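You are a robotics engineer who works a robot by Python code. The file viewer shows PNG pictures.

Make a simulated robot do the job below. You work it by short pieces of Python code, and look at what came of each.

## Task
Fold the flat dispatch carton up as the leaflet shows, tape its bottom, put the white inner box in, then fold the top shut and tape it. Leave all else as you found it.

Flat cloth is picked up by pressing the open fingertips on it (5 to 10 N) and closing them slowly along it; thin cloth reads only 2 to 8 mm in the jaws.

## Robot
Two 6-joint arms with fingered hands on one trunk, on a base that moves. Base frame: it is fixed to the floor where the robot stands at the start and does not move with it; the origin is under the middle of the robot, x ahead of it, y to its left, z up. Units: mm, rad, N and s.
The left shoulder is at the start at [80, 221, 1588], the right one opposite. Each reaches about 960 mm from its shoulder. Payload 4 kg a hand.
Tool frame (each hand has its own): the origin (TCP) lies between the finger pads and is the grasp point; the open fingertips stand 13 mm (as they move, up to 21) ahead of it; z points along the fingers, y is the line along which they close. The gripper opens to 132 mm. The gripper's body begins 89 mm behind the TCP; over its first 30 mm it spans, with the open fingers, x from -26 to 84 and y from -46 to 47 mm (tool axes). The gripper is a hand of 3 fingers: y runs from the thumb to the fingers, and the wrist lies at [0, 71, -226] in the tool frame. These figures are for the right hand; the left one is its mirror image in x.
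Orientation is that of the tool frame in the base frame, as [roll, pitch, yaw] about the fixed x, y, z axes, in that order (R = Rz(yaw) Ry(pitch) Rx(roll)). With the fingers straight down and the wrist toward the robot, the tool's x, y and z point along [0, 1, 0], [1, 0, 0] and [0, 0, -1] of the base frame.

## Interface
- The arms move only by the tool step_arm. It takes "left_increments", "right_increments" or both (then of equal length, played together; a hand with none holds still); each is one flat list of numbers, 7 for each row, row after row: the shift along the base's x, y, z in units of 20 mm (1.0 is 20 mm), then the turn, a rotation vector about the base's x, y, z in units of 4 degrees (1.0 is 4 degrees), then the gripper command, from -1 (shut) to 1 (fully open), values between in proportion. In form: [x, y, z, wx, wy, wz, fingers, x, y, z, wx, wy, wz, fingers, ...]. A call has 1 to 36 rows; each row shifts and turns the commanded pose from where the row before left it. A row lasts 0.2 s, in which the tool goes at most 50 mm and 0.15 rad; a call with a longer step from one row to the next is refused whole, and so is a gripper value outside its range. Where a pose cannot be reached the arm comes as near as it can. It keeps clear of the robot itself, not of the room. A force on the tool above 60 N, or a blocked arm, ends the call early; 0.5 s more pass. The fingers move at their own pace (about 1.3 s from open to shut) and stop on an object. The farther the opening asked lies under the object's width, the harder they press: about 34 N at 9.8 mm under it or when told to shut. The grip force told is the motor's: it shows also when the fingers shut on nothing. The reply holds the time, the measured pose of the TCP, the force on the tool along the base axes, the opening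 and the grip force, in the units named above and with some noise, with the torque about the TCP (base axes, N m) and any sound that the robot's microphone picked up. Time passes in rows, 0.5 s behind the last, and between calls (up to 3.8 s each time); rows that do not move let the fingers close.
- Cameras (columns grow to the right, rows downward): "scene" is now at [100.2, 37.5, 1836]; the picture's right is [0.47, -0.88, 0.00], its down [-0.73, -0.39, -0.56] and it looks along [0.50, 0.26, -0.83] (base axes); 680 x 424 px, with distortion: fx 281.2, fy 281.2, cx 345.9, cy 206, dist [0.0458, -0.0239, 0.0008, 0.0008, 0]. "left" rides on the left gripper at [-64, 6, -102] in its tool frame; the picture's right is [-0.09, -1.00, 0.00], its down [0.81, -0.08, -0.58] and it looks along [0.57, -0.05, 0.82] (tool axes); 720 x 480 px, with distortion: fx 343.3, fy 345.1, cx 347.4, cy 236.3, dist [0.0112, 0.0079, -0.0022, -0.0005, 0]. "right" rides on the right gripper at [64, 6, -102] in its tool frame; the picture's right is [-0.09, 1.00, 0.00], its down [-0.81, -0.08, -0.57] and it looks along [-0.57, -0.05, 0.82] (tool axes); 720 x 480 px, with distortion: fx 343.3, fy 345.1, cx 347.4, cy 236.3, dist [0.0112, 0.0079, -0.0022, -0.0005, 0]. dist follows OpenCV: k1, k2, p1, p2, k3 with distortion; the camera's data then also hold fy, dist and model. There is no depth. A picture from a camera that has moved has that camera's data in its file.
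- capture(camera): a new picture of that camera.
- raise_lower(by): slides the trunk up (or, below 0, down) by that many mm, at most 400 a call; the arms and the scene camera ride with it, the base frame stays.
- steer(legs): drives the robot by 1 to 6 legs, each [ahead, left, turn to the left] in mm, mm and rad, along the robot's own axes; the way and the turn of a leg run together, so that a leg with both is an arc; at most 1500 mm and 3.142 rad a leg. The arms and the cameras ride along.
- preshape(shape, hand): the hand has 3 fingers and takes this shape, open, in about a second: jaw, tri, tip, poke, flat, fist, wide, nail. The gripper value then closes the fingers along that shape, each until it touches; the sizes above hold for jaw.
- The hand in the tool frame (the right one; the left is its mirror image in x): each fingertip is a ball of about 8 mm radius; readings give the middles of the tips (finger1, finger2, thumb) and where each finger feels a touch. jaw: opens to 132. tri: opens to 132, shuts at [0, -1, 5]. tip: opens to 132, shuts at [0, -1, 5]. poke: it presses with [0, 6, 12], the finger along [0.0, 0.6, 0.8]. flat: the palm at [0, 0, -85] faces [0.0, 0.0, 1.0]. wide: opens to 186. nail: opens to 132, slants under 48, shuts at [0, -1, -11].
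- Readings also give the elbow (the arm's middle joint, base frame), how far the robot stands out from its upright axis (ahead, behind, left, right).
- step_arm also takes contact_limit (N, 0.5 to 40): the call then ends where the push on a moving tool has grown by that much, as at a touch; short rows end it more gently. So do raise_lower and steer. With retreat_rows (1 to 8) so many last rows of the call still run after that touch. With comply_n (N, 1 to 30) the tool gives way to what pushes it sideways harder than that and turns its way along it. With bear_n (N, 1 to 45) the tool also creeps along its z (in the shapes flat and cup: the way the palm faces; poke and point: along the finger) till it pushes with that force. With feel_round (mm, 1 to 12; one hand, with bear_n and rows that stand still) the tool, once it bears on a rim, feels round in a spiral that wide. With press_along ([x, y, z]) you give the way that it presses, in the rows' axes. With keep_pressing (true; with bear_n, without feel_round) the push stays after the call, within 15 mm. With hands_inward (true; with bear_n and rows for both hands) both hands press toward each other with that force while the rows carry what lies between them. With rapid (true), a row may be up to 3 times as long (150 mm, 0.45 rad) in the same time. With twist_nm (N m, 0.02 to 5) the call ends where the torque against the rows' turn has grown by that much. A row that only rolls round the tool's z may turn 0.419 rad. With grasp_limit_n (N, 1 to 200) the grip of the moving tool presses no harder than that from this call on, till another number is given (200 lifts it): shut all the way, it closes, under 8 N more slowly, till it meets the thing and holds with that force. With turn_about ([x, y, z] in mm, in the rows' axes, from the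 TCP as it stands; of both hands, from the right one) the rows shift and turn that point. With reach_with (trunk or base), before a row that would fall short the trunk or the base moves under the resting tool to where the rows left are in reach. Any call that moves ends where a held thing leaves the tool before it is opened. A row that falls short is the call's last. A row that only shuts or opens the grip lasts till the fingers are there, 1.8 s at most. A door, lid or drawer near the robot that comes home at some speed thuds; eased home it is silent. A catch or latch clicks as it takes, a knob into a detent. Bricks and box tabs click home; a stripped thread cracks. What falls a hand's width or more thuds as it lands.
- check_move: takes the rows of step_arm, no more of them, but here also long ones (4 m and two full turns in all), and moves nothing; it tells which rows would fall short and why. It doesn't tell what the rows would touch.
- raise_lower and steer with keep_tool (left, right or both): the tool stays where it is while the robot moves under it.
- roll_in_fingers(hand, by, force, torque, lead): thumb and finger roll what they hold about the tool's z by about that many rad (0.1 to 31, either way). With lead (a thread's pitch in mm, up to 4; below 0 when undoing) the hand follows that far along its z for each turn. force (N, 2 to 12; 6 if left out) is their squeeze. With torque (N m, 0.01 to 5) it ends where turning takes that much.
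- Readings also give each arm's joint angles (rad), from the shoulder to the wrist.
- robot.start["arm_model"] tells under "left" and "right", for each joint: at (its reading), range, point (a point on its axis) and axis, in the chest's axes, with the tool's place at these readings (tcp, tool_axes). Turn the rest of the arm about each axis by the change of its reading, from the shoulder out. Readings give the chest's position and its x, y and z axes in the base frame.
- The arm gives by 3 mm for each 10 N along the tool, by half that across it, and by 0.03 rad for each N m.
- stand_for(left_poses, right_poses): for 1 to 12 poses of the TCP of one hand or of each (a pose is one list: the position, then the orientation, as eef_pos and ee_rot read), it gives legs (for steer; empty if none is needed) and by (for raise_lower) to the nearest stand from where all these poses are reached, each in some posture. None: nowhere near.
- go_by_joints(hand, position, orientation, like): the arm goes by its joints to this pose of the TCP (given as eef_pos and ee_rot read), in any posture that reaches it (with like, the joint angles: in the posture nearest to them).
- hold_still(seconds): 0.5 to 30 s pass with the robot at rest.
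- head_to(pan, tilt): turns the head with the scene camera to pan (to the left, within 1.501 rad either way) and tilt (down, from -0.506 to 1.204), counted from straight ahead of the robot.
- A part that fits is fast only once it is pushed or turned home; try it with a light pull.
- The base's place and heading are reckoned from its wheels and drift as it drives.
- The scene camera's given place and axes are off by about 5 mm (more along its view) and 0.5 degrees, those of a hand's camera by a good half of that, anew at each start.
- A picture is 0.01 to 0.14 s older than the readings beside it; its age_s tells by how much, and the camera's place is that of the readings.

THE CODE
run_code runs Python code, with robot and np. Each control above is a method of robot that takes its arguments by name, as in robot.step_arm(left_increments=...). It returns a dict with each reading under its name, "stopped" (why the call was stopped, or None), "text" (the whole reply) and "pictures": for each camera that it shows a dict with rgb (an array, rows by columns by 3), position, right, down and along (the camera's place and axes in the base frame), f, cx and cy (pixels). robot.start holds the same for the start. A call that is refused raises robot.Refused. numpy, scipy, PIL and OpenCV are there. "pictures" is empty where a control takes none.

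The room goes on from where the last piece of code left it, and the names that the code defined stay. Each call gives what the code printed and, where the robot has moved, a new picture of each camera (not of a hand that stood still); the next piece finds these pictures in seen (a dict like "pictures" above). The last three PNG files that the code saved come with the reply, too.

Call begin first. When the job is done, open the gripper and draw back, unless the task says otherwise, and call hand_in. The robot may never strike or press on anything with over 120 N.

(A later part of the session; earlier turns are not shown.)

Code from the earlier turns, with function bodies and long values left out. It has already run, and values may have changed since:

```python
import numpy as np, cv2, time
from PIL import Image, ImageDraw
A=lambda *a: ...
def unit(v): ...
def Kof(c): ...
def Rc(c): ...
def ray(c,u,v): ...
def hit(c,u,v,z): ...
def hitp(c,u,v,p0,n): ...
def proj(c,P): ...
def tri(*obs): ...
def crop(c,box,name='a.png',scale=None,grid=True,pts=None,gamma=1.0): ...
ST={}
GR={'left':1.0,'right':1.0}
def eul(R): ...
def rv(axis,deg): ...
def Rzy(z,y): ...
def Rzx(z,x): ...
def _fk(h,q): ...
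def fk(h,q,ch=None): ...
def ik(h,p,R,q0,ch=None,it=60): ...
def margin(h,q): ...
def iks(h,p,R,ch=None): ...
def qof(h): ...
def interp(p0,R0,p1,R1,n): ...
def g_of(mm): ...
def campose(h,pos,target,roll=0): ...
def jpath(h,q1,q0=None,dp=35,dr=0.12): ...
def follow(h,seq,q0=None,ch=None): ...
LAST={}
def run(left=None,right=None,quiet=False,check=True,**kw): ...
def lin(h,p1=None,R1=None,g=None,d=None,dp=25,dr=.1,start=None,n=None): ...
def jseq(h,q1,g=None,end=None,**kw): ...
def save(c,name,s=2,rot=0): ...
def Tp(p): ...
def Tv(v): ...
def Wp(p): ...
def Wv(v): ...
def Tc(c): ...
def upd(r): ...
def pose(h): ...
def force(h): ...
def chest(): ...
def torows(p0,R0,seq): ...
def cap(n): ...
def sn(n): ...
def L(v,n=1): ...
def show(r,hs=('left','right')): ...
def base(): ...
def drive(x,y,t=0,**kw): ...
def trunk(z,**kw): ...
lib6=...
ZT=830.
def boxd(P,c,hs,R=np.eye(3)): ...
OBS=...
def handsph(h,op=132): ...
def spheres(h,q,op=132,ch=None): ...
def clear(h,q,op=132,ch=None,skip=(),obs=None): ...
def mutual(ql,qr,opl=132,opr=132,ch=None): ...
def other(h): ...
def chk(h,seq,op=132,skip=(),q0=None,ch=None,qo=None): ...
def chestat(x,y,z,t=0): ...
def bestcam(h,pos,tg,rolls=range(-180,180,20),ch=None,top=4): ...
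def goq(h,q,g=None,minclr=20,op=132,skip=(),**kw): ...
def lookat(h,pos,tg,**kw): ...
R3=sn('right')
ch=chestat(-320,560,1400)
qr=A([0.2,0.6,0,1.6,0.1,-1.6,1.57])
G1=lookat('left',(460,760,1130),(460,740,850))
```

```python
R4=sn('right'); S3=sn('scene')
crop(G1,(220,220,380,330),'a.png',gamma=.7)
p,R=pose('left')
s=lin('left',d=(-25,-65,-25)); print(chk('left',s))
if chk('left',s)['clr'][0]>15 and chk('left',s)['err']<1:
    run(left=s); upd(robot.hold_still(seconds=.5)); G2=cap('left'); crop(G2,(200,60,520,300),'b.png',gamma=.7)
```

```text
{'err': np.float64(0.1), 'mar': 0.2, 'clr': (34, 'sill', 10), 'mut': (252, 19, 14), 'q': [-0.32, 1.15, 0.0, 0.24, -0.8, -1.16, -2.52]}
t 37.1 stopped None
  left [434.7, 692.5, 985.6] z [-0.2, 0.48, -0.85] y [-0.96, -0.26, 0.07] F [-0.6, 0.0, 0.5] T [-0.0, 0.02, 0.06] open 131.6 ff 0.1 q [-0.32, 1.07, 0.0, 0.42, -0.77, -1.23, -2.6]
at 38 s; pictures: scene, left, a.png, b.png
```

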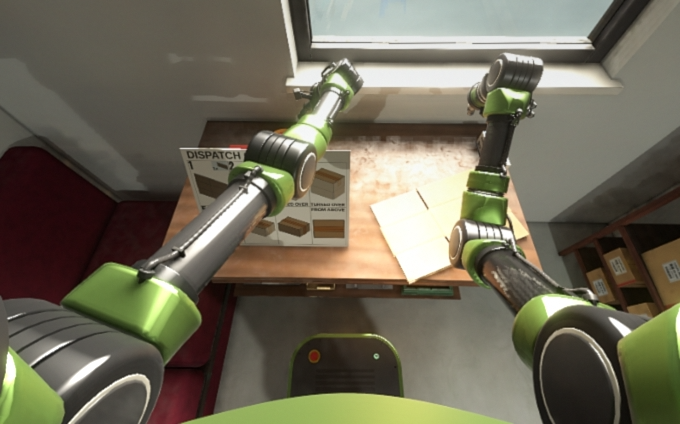

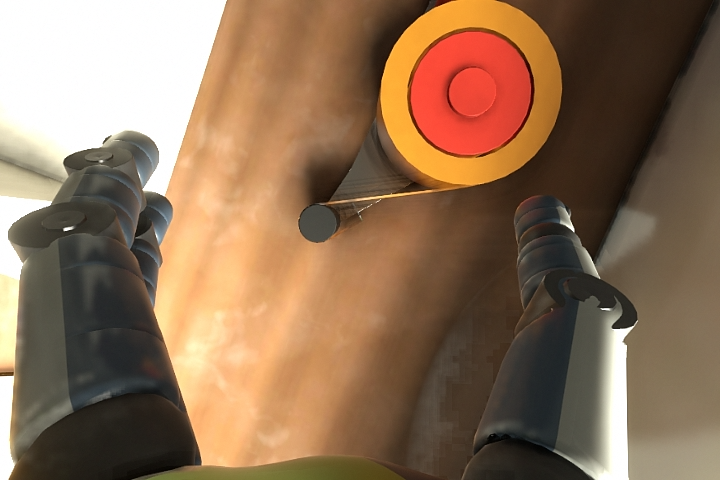

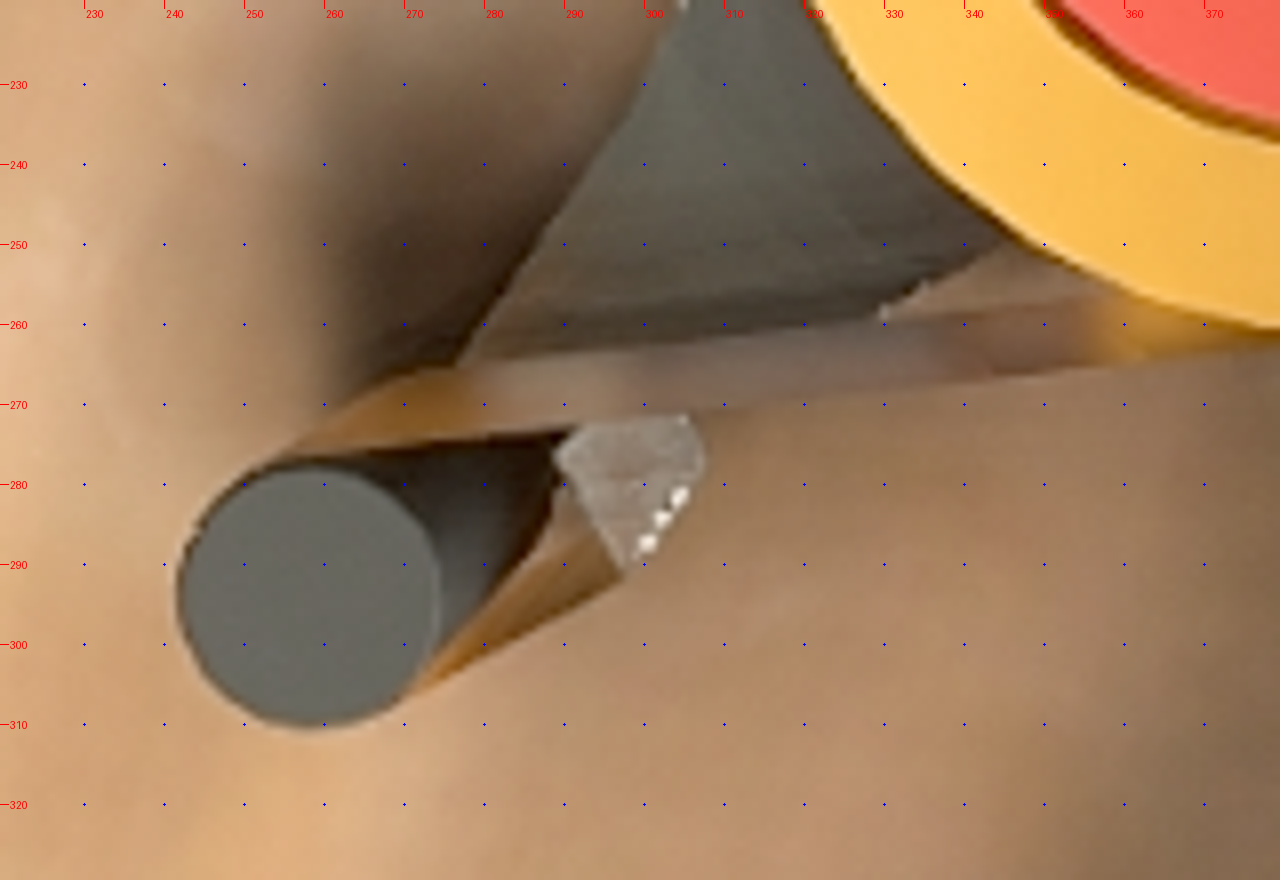

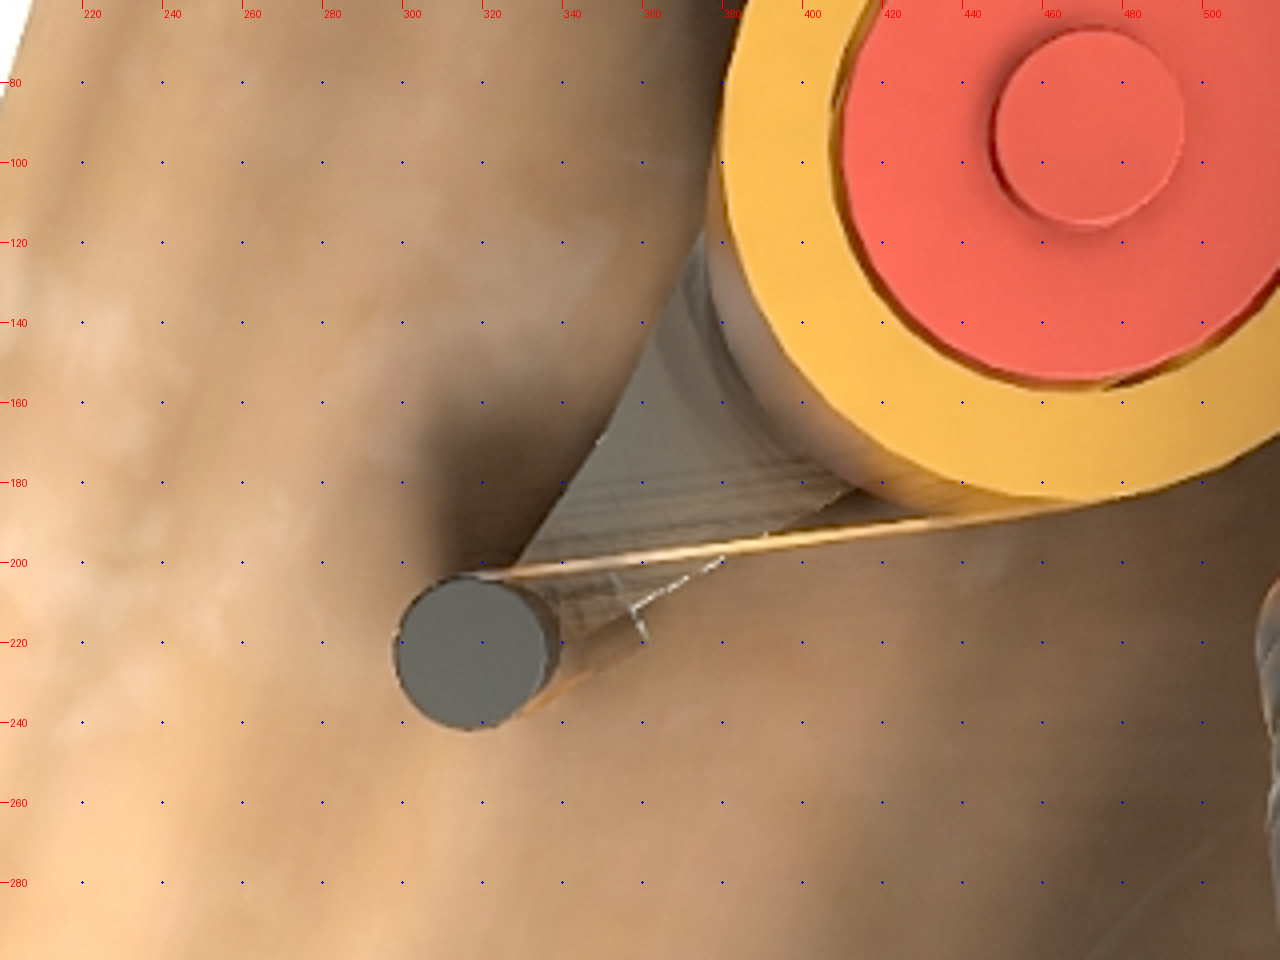

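```python
for n,a,b in (('roller',(258,294),(317,222.5)),('hub',(391,184),(472,91)),('blade tip',(297.5,291),(361,220)),('blade base',(289,276),(352.5,203))):
    print(n,tri((G1,*a),(G2,*b)))
print(tri((G1,258,294),(R3,292,202),(G2,317,222.5)),tri((G1,391,184),(R3,231,132),(G2,472,91)))
def ortho(c,z,box,s=3,name=None,gamma=1,step=20):
    x0,x1,y0,y1=box
    X,Y=np.meshgrid(np.arange(x1,x0,-1/s),np.arange(y1,y0,-1/s),indexing='ij')
    P=np.c_[X.ravel(),Y.ravel(),np.full(X.size,z)]
    uv=proj(c,P); q=(P-c['position'])@Rc(c).T; uv[(q[:,2]<=0)|(np.hypot(q[:,0],q[:,1])>1.7*q[:,2])]=-5
    uv=uv.reshape(*X.shape,2).astype(np.float32)
    im=cv2.remap(c['rgb'],uv[...,0],uv[...,1],cv2.INTER_CUBIC)
    im=Image.fromarray((255*(im/255.)**gamma).astype(np.uint8)); d=ImageDraw.Draw(im)
    for x in range(int(np.ceil(x0/step))*step,int(x1),step):
        d.text((2,(x1-x)*s-5),str(x),fill=(0,255,255))
        for y in range(int(np.ceil(y0/step))*step,int(y1),step):
            d.ellipse([(y1-y)*s-1,(x1-x)*s-1,(y1-y)*s+1,(x1-x)*s+1],fill=(0,0,255))
    for y in range(int(np.ceil(y0/step))*step,int(y1),step): d.text(((y1-y)*s-8,2),str(y),fill=(0,255,255))
    if name: im.save(name)
    return im
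ortho(G1,888,(380,580,630,1000),4,'a.png',.7)
ortho(R3,875,(380,580,630,1000),4,'b.png',.7)
```

```text
roller (array([415.278, 683.418, 889.953]), [0.6, 0.6])
hub (array([476.536, 787.462, 892.063]), [0.1, 0.1])
blade tip (array([440.629, 694.179, 886.538]), [0.6, 0.6])
blade base (array([431.693, 702.411, 887.3  ]), [0.9, 0.9])
(array([417.471, 683.507, 902.661]), [4.1, 4.7, 0.7]) (array([475.478, 782.333, 910.407]), [3.1, 2.7, 3.2])
at 38 s; pictures: a.png, b.png
```

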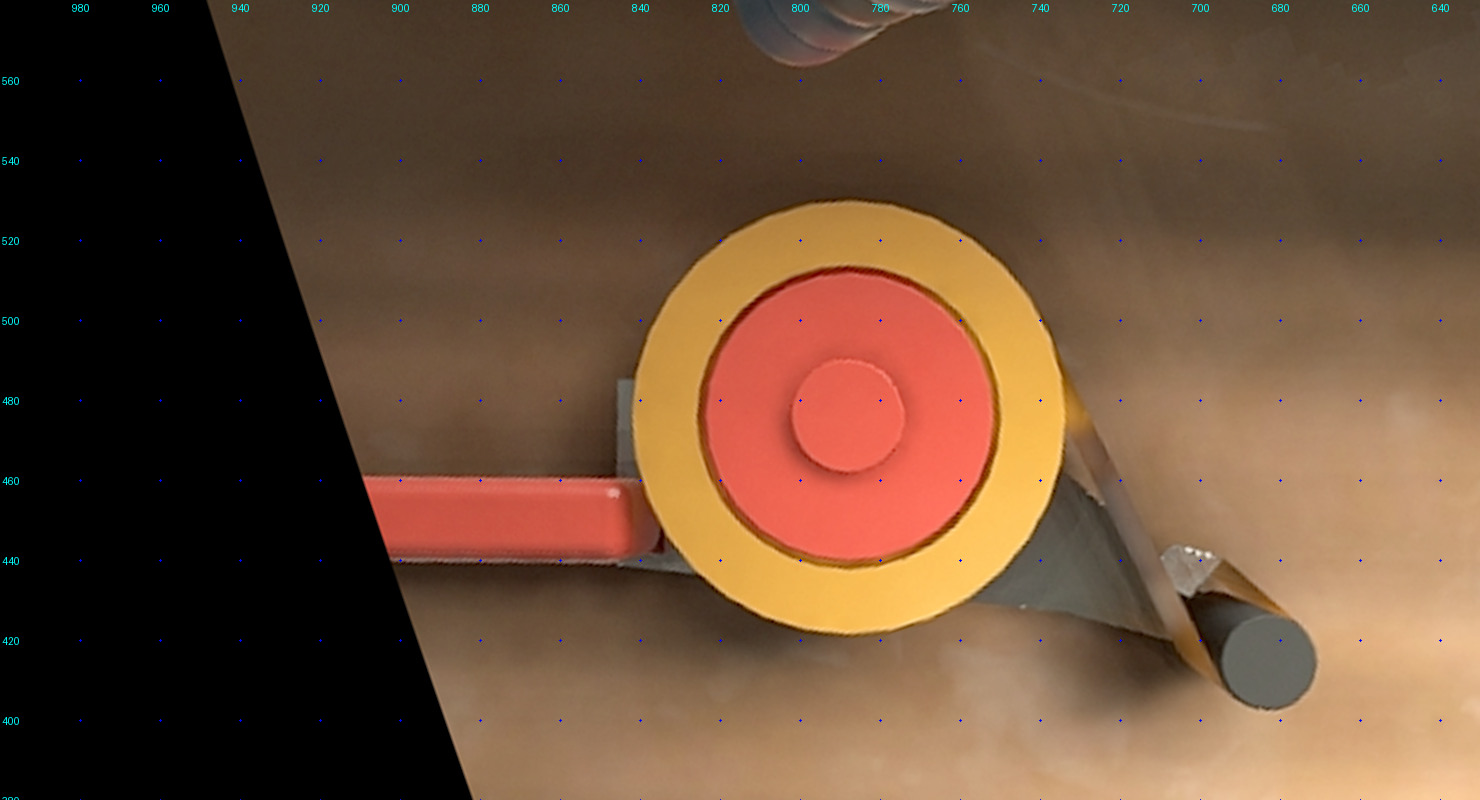

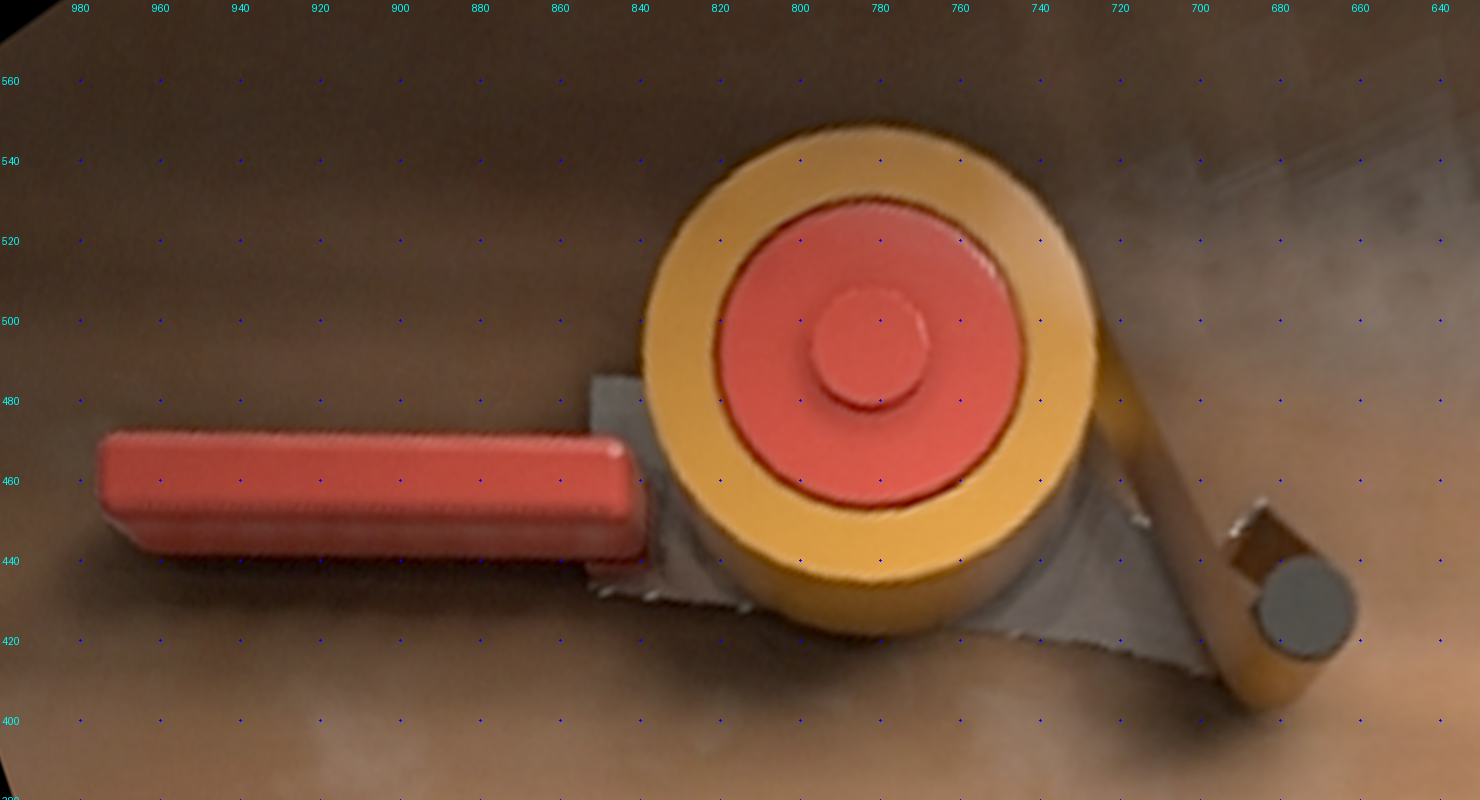

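```python
OBS['gun']=((465,820,860),(65,150,32),np.eye(3))
s=lin('left',d=(-60,0,210)); print(chk('left',s))
s+=lin('left',p1=(250,760,1230),start=s[-1]); c=chk('left',s); print(c)
assert c['err']<1 and c['clr'][0]>20
run(left=s)
drive(-360,260)
C1=lookat('right',(190,240,1230),(200,240,835)); 
ortho(C1,838,(-60,460,-60,520),2,'a.png')
```

```text
{'err': np.float64(6.1), 'mar': 0.0, 'clr': (52, 'sill', 9), 'mut': (245, 19, 19), 'q': [-0.35, 0.98, 0.0, 1.22, -0.74, -1.78, -3.0]}
{'err': np.float64(38.0), 'mar': 0.0, 'clr': (52, 'sill', 9), 'mut': (245, 19, 19), 'q': [-0.3, 0.77, 0.0, 1.84, -0.8, -2.01, -3.0]}
Traceback (most recent call last):
  File "code19", line 5, in <module>
    assert c['err']<1 and c['clr'][0]>20
           ^^^^^^^^^^^^^^^^^^^^^^^^^^^^^
AssertionError
at 38 s; pictures: none, as the robot has not moved
```

```python
q=A([-0.1,0.9,0,1.5,-0.6,-1.6,-2.3]); print(fk('left',q)[0])
goq('left',q)
drive(-360,260)
C1=lookat('right',(190,240,1230),(200,240,835)); 
ortho(C1,838,(-60,460,-60,520),2,'a.png')
```

```text
[ 451.308  778.142 1227.923]
{'err': np.float64(0.1), 'mar': 0.41, 'clr': (29, 'sill', 9), 'mut': (269, 19, 14), 'q': [-0.1, 0.9, 0.0, 1.5, -0.6, -1.6, -2.3]}
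t 41.0 stopped None
  left [446.5, 782.4, 1228.2] z [0.35, 0.0, -0.94] y [-0.57, -0.79, -0.22] F [0.0, 0.0, 0.0] T [-0.03, -0.02, 0.01] open 131.6 ff 0.1 q [-0.1, 0.89, 0.0, 1.53, -0.61, -1.62, -2.32]
base (array([-364.14 ,  264.746]), -0.0050000000000000044) None
[(0.58, 0, 0.3, (202, 'table', 24)), (0.68, -20, 0.13, (196, 'table', 24)), (0.69, 20, 0.36, (206, 'table', 24)), (0.87, 40, 0.42, (207, 'table', 24))]
t 48.0 stopped None
  right [196.3, 239.0, 1108.7] z [0.6, -0.0, -0.8] y [0.07, -1.0, 0.06] F [0.3, -0.3, 0.3] T [0.02, 0.05, 0.0] open 131.9 ff 0.1 q [-0.35, 0.25, 0.0, 2.24, 0.48, -1.72, 1.86]
at 49 s; pictures: scene, right, left, a.png
```

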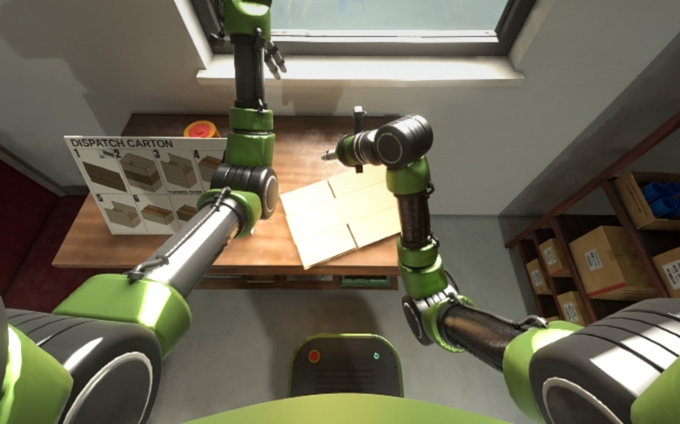

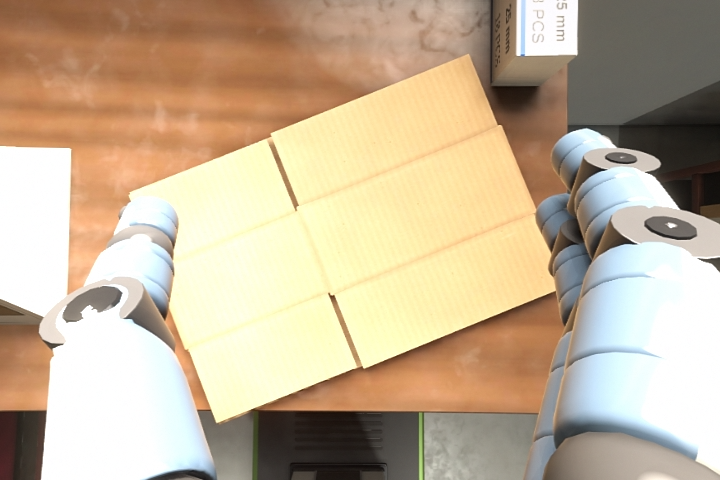

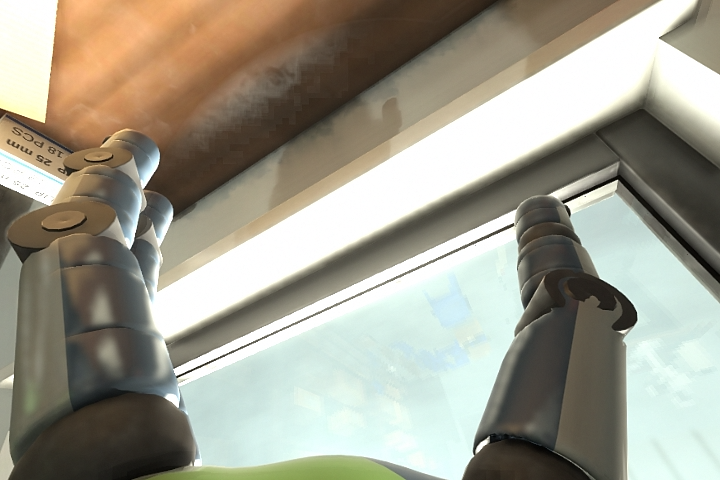

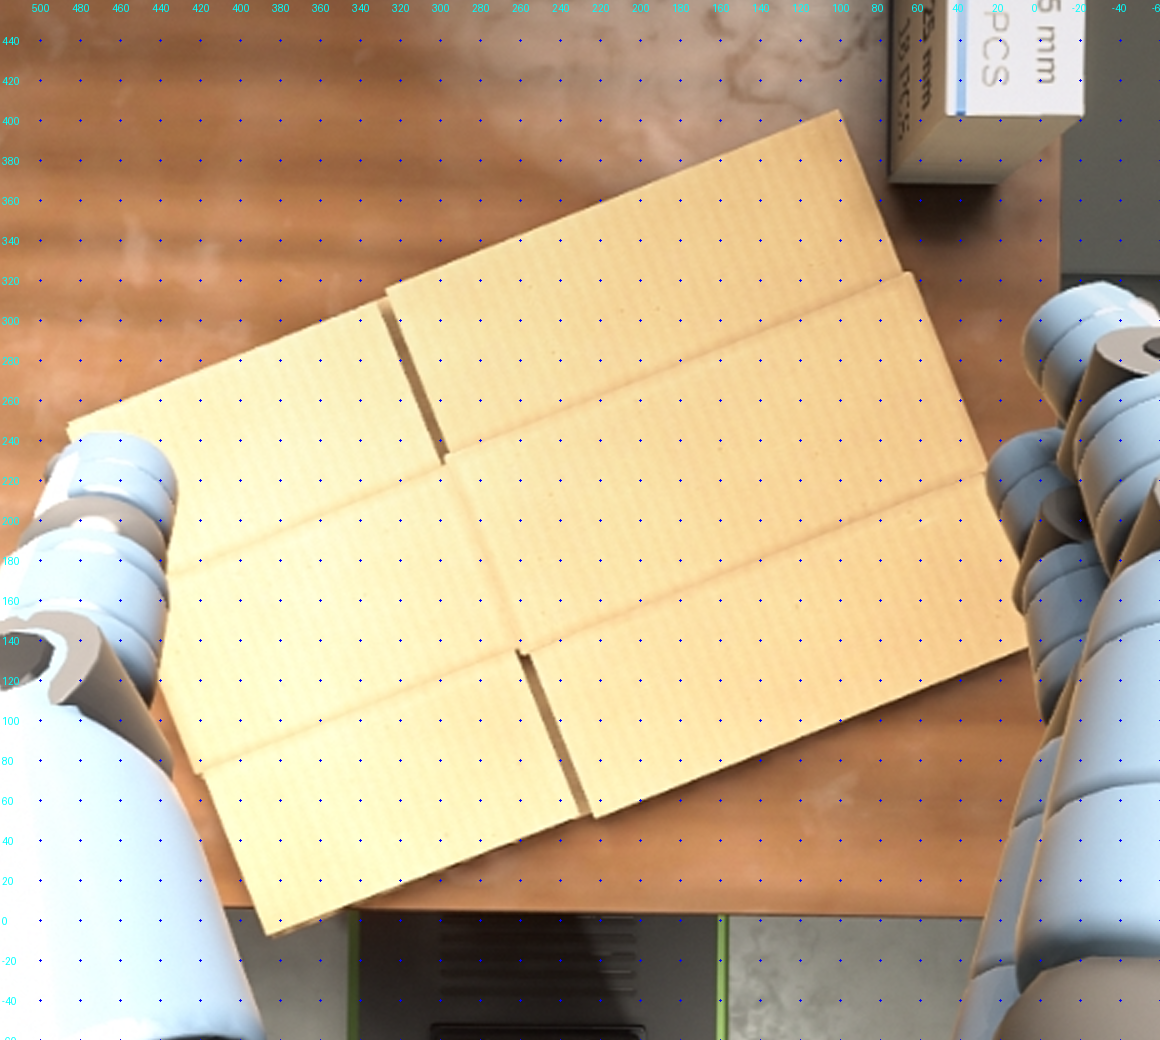

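```python
drive(-600,260)
C2=lookat('right',(-150,130,890),(60,225,838)); save(C2,'a.png')
```

```text
base (array([-596.259,  259.642]), 0.006000000000000005) None
[(2.78, 120, 0.82, (52, 'table', 4)), (2.83, 100, 0.76, (43, 'table', 4)), (2.91, 80, 0.73, (32, 'table', 4)), (2.99, -20, 0.61, (41, 'table', 5))]
t 56.6 stopped None
  right [-39.8, 174.1, 861.3] z [0.87, -0.15, -0.46] y [-0.41, 0.29, -0.86] F [0.5, -0.8, 0.2] T [0.01, -0.0, -0.02] open 131.9 ff 0.0 q [-0.66, -0.13, 0.0, 1.46, 1.18, 1.07, 2.18]
at 57 s; pictures: scene, right, left, a.png
```

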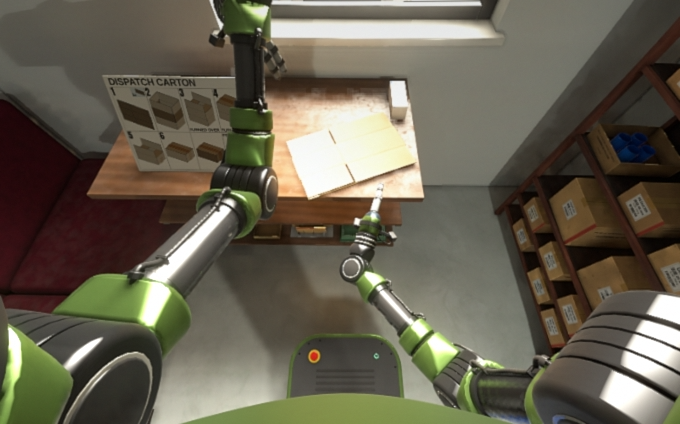

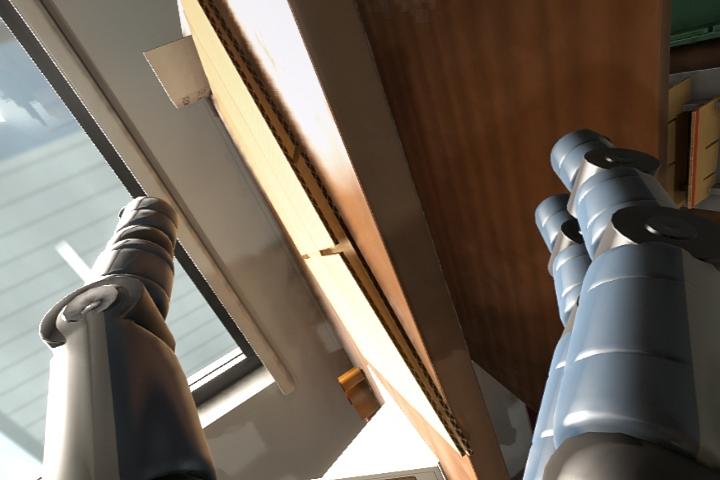

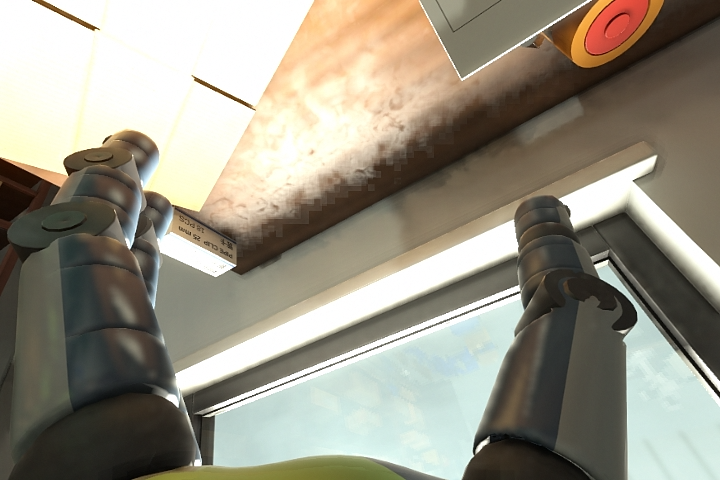

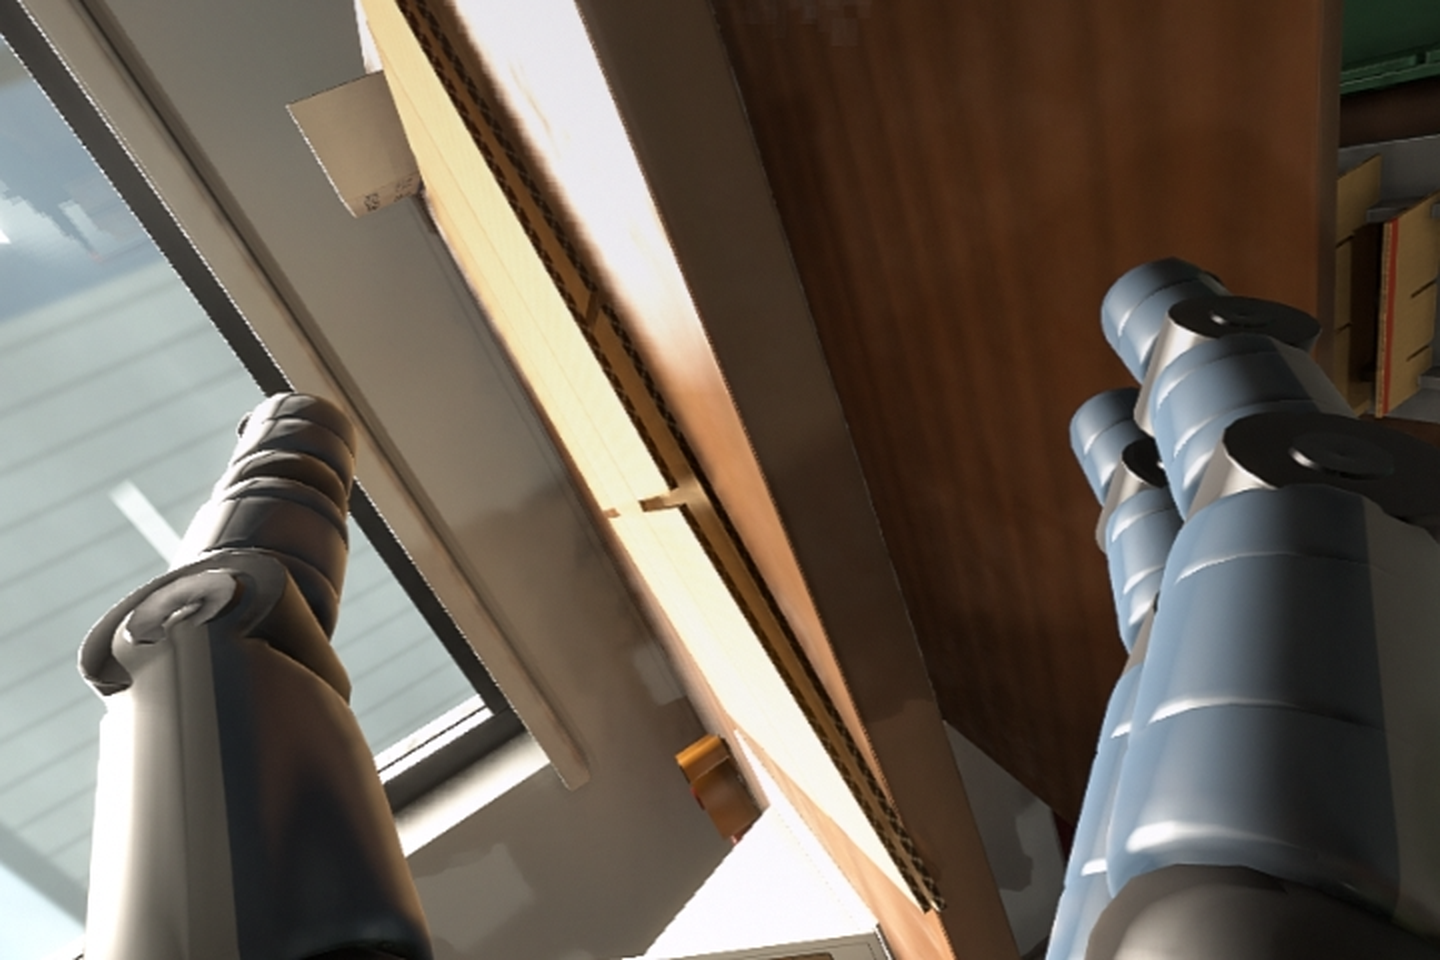

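```python
def rect(c,o,ex,ey,box,s=3,name=None,gamma=1,step=20):
    a0,a1,b0,b1=box
    Bv,Av=np.meshgrid(np.arange(b1,b0,-1/s),np.arange(a0,a1,1/s),indexing='ij')
    P=A(o)+Av.reshape(-1,1)*A(ex)+Bv.reshape(-1,1)*A(ey)
    uv=proj(c,P); q=(P-c['position'])@Rc(c).T; uv[(q[:,2]<=0)|(np.hypot(q[:,0],q[:,1])>1.7*q[:,2])]=-5
    uv=uv.reshape(*Av.shape,2).astype(np.float32)
    im=cv2.remap(c['rgb'],uv[...,0],uv[...,1],cv2.INTER_CUBIC)
    im=Image.fromarray((255*(im/255.)**gamma).astype(np.uint8)); d=ImageDraw.Draw(im)
    for b in range(int(np.ceil(b0/step))*step,int(b1),step):
        d.text((2,(b1-b)*s-5),str(b),fill=(0,255,255))
        for a in range(int(np.ceil(a0/step))*step,int(a1),step):
            d.ellipse([(a-a0)*s-1,(b1-b)*s-1,(a-a0)*s+1,(b1-b)*s+1],fill=(0,0,255))
    for a in range(int(np.ceil(a0/step))*step,int(a1),step): d.text(((a-a0)*s-8,2),str(a),fill=(0,255,255))
    if name: im.save(name)
    return im
u=unit([84,-216,0])
rect(C2,(-8,387,0),u,(0,0,1),(-30,430,800,880),4,'a.png',.6,10)
print(tri((C2,342,253),(C1,357,367)), tri((C2,467,455),(C1,216,422)))
ortho(C1,845,(-60,460,-60,520),2,'b.png')
```

```text
(array([ 54.95 , 231.623, 847.846]), [1.8, 1.8]) (array([ -6.073, 386.289, 840.789]), [0.5, 0.5])
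at 57 s; pictures: a.png, b.png
```

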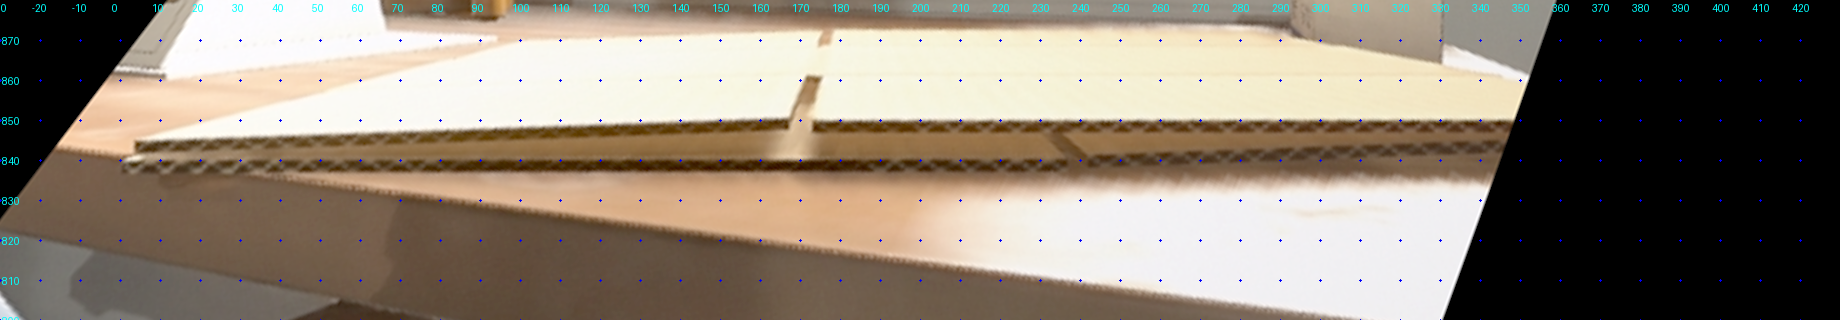

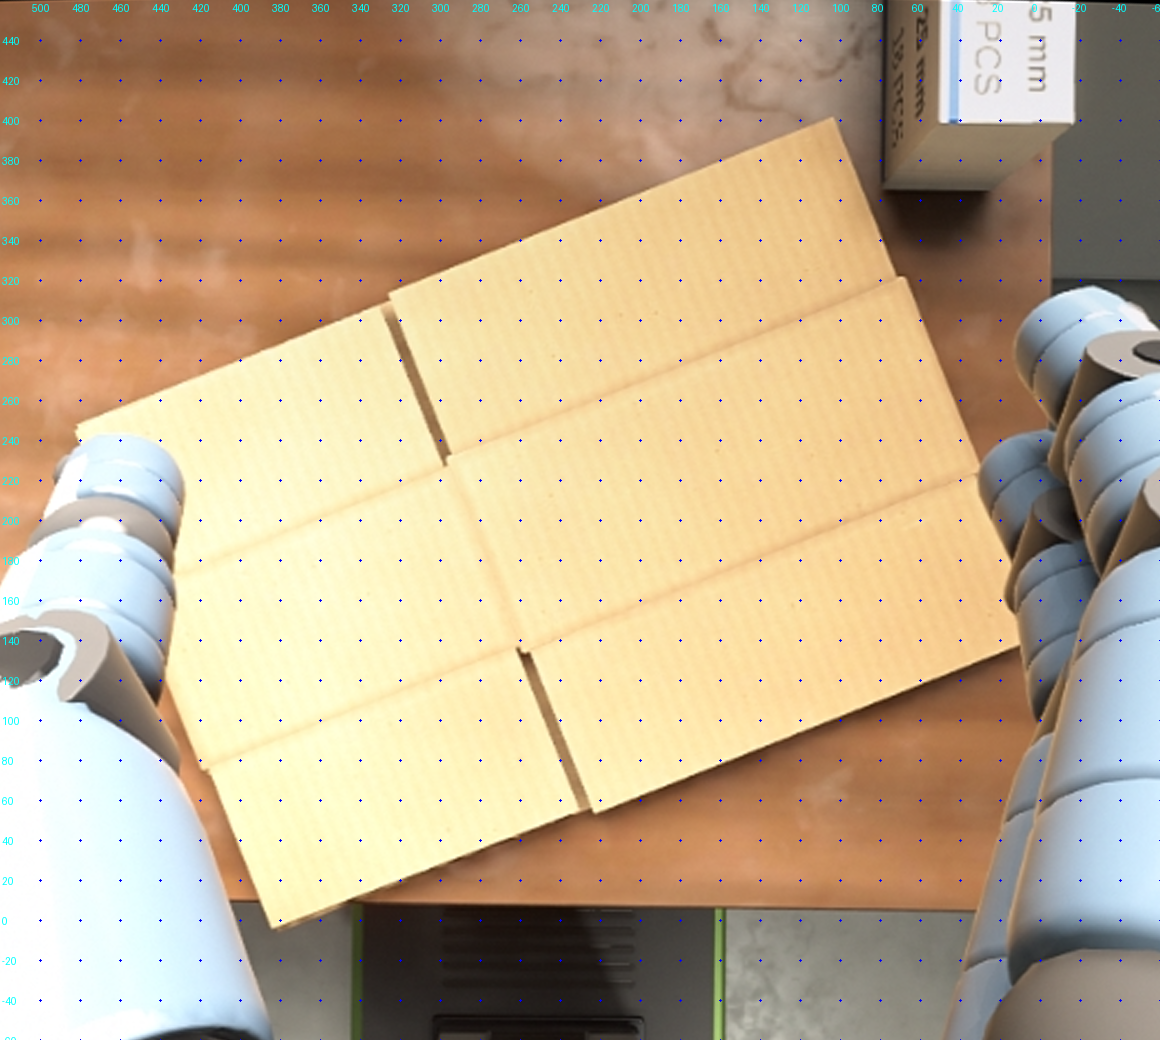

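```python
ZT=835.; OBS['table']=((310,556,ZT-20),(308,564,20),np.eye(3)); OBS['white']=((450,48,870),(85,30,36),np.eye(3))
cs=LAST['scene']; print(cs['position'],cs['along'])
best=[]
for d in (380,430):
  for tilt in (20,35,50):
    v=A(np.cos(np.radians(tilt)),0,-np.sin(np.radians(tilt)))
    for sg in(1,-1):
      for a in range(0,360,30):
        z=rv(v,a)@A(0,1,0); R=Rzx(z,sg*v); p=cs['position']+v*d+z*70
        q,ep,er=ik('right',p,R,qof('right'),None,100)
        if ep<1 and er<.01 and margin('right',q)>.15: best.append((round(np.abs(q-qof('right')).max(),2),d,tilt,sg,a,L(q,2),clear('right',q),mutual(qof('left'),q)))
for b in sorted(best)[:14]: print(b)
```

```text
[  91.2    2.6 1821.2] [ 0.36  -0.001 -0.933]
(np.float64(1.59), 380, 50, -1, 120, [0.02, 1.46, 0.0, 0.29, -0.37, 0.55, 1.91], (213, 'wall', 8), (297, 19, 22))
at 57 s; pictures: none, as the robot has not moved
```

```python
cs=cap('scene'); print(cs['position'],cs['along'])
best=[]
for d in (380,450):
  for tilt in (35,50,60):
    v=A(np.cos(np.radians(tilt)),0,-np.sin(np.radians(tilt)))
    for sg in(1,-1):
      for a in range(0,360,30):
        z=rv(v,a)@A(0,1,0); R=Rzx(z,sg*v); p=cs['position']+v*d+z*40
        q,ep,er=ik('right',p,R,qof('right'),None,100)
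        if ep<1 and er<.01 and margin('right',q)>.15: best.append((round(np.abs(q-qof('right')).max(),2),d,tilt,sg,a,L(q,2),clear('right',q),mutual(qof('left'),q),L(p)))
for b in sorted(best)[:14]: print(b)
```

```text
[-492.489  259.147 1643.7  ] [ 0.494  0.002 -0.87 ]
(np.float64(0.75), 450, 60, 1, 90, [-1.28, -0.12, 0.0, 2.22, 0.98, 1.75, 2.82], (421, 'table', 16), (53, 27, 1), [-232.8, 259.1, 1274.0])
(np.float64(0.85), 380, 50, 1, 90, [-1.17, 0.02, 0.0, 2.31, 0.92, 1.5, 2.79], (469, 'table', 24), (37, 26, 19), [-217.6, 259.1, 1378.3])
(np.float64(0.89), 380, 60, 1, 90, [-1.4, -0.05, 0.0, 2.35, 0.88, 1.71, 2.6], (482, 'table', 24), (74, 26, 2), [-267.8, 259.1, 1334.6])
(np.float64(1.23), 450, 35, 1, 30, [-0.31, 0.07, 0.0, 2.35, 1.85, -0.17, 2.59], (407, 'table', 22), (64, 21, 0), [-112.4, 293.8, 1402.0])
(np.float64(1.92), 450, 35, -1, 120, [-0.74, 0.14, 0.0, 2.12, 0.74, 0.38, 0.26], (402, 'table', 23), (44, 24, 19), [-104.0, 239.1, 1414.0])
(np.float64(2.13), 450, 35, -1, 150, [-0.85, 0.39, 0.0, 1.89, 0.87, 0.96, 0.05], (399, 'table', 24), (-27, 24, 19), [-112.4, 224.5, 1402.0])
(np.float64(2.16), 450, 35, -1, 180, [-0.86, 0.66, 0.0, 1.64, 0.9, 1.47, 0.01], (389, 'table', 24), (-24, 21, 19), [-123.9, 219.1, 1385.6])
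(np.float64(2.32), 380, 35, -1, 180, [-0.95, 0.65, 0.0, 1.8, 0.85, 1.42, -0.15], (403, 'table', 24), (-11, 27, 22), [-181.2, 219.1, 1425.7])
(np.float64(2.33), 380, 35, -1, 150, [-0.96, 0.38, 0.0, 2.05, 0.92, 0.93, -0.16], (412, 'table', 24), (-17, 27, 19), [-169.7, 224.5, 1442.1])
(np.float64(2.37), 450, 50, -1, 120, [-1.0, -0.12, 0.0, 2.25, 1.15, 0.64, -0.2], (438, 'table', 19), (49, 27, 14), [-176.7, 239.1, 1321.2])
(np.float64(2.37), 450, 50, -1, 150, [-1.06, 0.16, 0.0, 2.02, 1.04, 1.17, -0.2], (436, 'table', 19), (-17, 27, 19), [-187.9, 224.5, 1311.8])
(np.float64(2.37), 450, 50, -1, 180, [-1.01, 0.43, 0.0, 1.8, 0.97, 1.62, -0.2], (415, 'table', 24), (-88, 27, 19), [-203.2, 219.1, 1299.0])
(np.float64(2.4), 380, 35, -1, 120, [-0.85, 0.12, 0.0, 2.3, 1.11, 0.36, -0.23], (437, 'table', 24), (56, 27, 19), [-161.3, 239.1, 1454.1])
(np.float64(2.52), 450, 60, -1, 150, [-1.25, 0.05, 0.0, 2.08, 1.11, 1.38, -0.34], (463, 'table', 14), (20, 27, 14), [-250.2, 224.5, 1264.0])
at 57 s; pictures: none, as the robot has not moved
```

```python
q=qof('left'); q[0]=0.55; goq('left',q)
s=lin('right',d=(-70,0,60)); print(chk('right',s)); run(right=s)
goq('right',[-1.17, 0.02, 0.0, 2.31, 0.92, 1.5, 2.79])
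def handpic(h,c,s=3):
    p,R=pose(h); return rect(c,p,R[:,1],R[:,2],(-120,120,-190,40),s)
ims=[]
for g in (1,-.2,-.7,-1):
    run(right=lin('right',g=g)*2,quiet=True); print(ST['right_opening'],ST['right_fingertips'],ST['right_finger_force']); ims.append(handpic('right',cap('scene')))
def tile(ims,name,cols=2):
    w=max(i.width for i in ims);h=max(i.height for i in ims); o=Image.new('RGB',(w*cols,h*((len(ims)+cols-1)//cols)))
    for k,i in enumerate(ims): o.paste(i,((k%cols)*w,(k//cols)*h))
    o.save(name)
tile(ims,'a.png')
ims=[]
for sh,g in (('flat',1),('nail',-.7),('wide',1),('poke',1)):
    r=upd(robot.preshape(shape=sh,hand='right')); GR['right']=1
    if g!=1: run(right=lin('right',g=g)*2,quiet=True)
    print(sh,ST['right_opening'],ST['right_fingertips']); ims.append(handpic('right',cap('scene')))
tile(ims,'b.png')
upd(robot.preshape(shape='jaw',hand='right')); GR['right']=1
```

```text
{'err': np.float64(0.0), 'mar': 0.39, 'clr': (130, 'leaflet', 8), 'mut': (261, 24, 19), 'q': [0.55, 0.89, 0.0, 1.54, -0.61, -1.61, -2.31]}
t 60.5 stopped None
  left [31.0, 897.0, 1230.9] z [0.28, 0.22, -0.93] y [0.02, -0.98, -0.22] F [0.8, 0.0, -0.1] T [0.01, -0.0, 0.0] open 131.6 ff 0.2 q [0.55, 0.88, 0.0, 1.55, -0.61, -1.62, -2.33]
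{'err': np.float64(0.0), 'mar': 0.78, 'clr': (72, 'table', 4), 'mut': (360, 27, 19), 'q': [-0.82, -0.3, 0.0, 1.78, 1.31, 1.17, 1.96]}
t 61.9 stopped None
  right [-109.9, 174.9, 920.2] z [0.87, -0.15, -0.46] y [-0.41, 0.29, -0.87] F [0.1, -1.2, 0.0] T [-0.01, 0.04, -0.02] open 131.9 ff 0.1 q [-0.82, -0.31, 0.0, 1.79, 1.31, 1.17, 1.96]
{'err': np.float64(0.0), 'mar': 0.21, 'clr': (125, 'table', 4), 'mut': (117, 25, 19), 'q': [-1.17, 0.02, 0.0, 2.31, 0.92, 1.5, 2.79]}
t 66.3 stopped None
  right [-217.9, 262.0, 1380.5] z [0.77, -0.0, 0.64] y [-0.0, 1.0, 0.01] F [1.0, 0.3, -0.3] T [-0.01, -0.02, 0.0] open 131.9 ff 0.0 q [-1.18, 0.02, 0.0, 2.32, 0.91, 1.5, 2.78]
131.9 [[11.8, 74.2, 5.4], [-12.3, 74.0, 5.4], [-0.1, -75.7, 4.2]] 0.1
52.5 [[11.9, 34.5, 4.3], [-12.5, 34.0, 4.8], [-0.1, -35.5, 3.6]] 0.0
19.5 [[11.8, 17.4, 5.4], [-12.4, 16.8, 4.4], [0.1, -17.8, 3.8]] 0.1
0.1 [[12.5, -4.2, 0.8], [-12.2, -2.2, 1.4], [-0.2, 1.6, -0.3]] 33.9
flat 0.1 [[12.1, 16.3, 14.4], [-11.0, 16.5, 15.4], [0.0, 18.5, 2.8]]
nail 19.3 [[11.8, 17.2, -10.5], [-11.4, 17.3, -11.0], [0.2, -18.1, -13.3]]
wide 184.1 [[12.1, 101.4, -11.2], [-11.6, 101.3, -10.8], [0.2, -99.0, -11.9]]
poke 0.0 [[11.6, 13.2, -20.9], [-12.2, 13.3, -21.4], [-0.5, 26.2, -13.2]]
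at 80 s; pictures: scene, right, left, a.png, b.png
```

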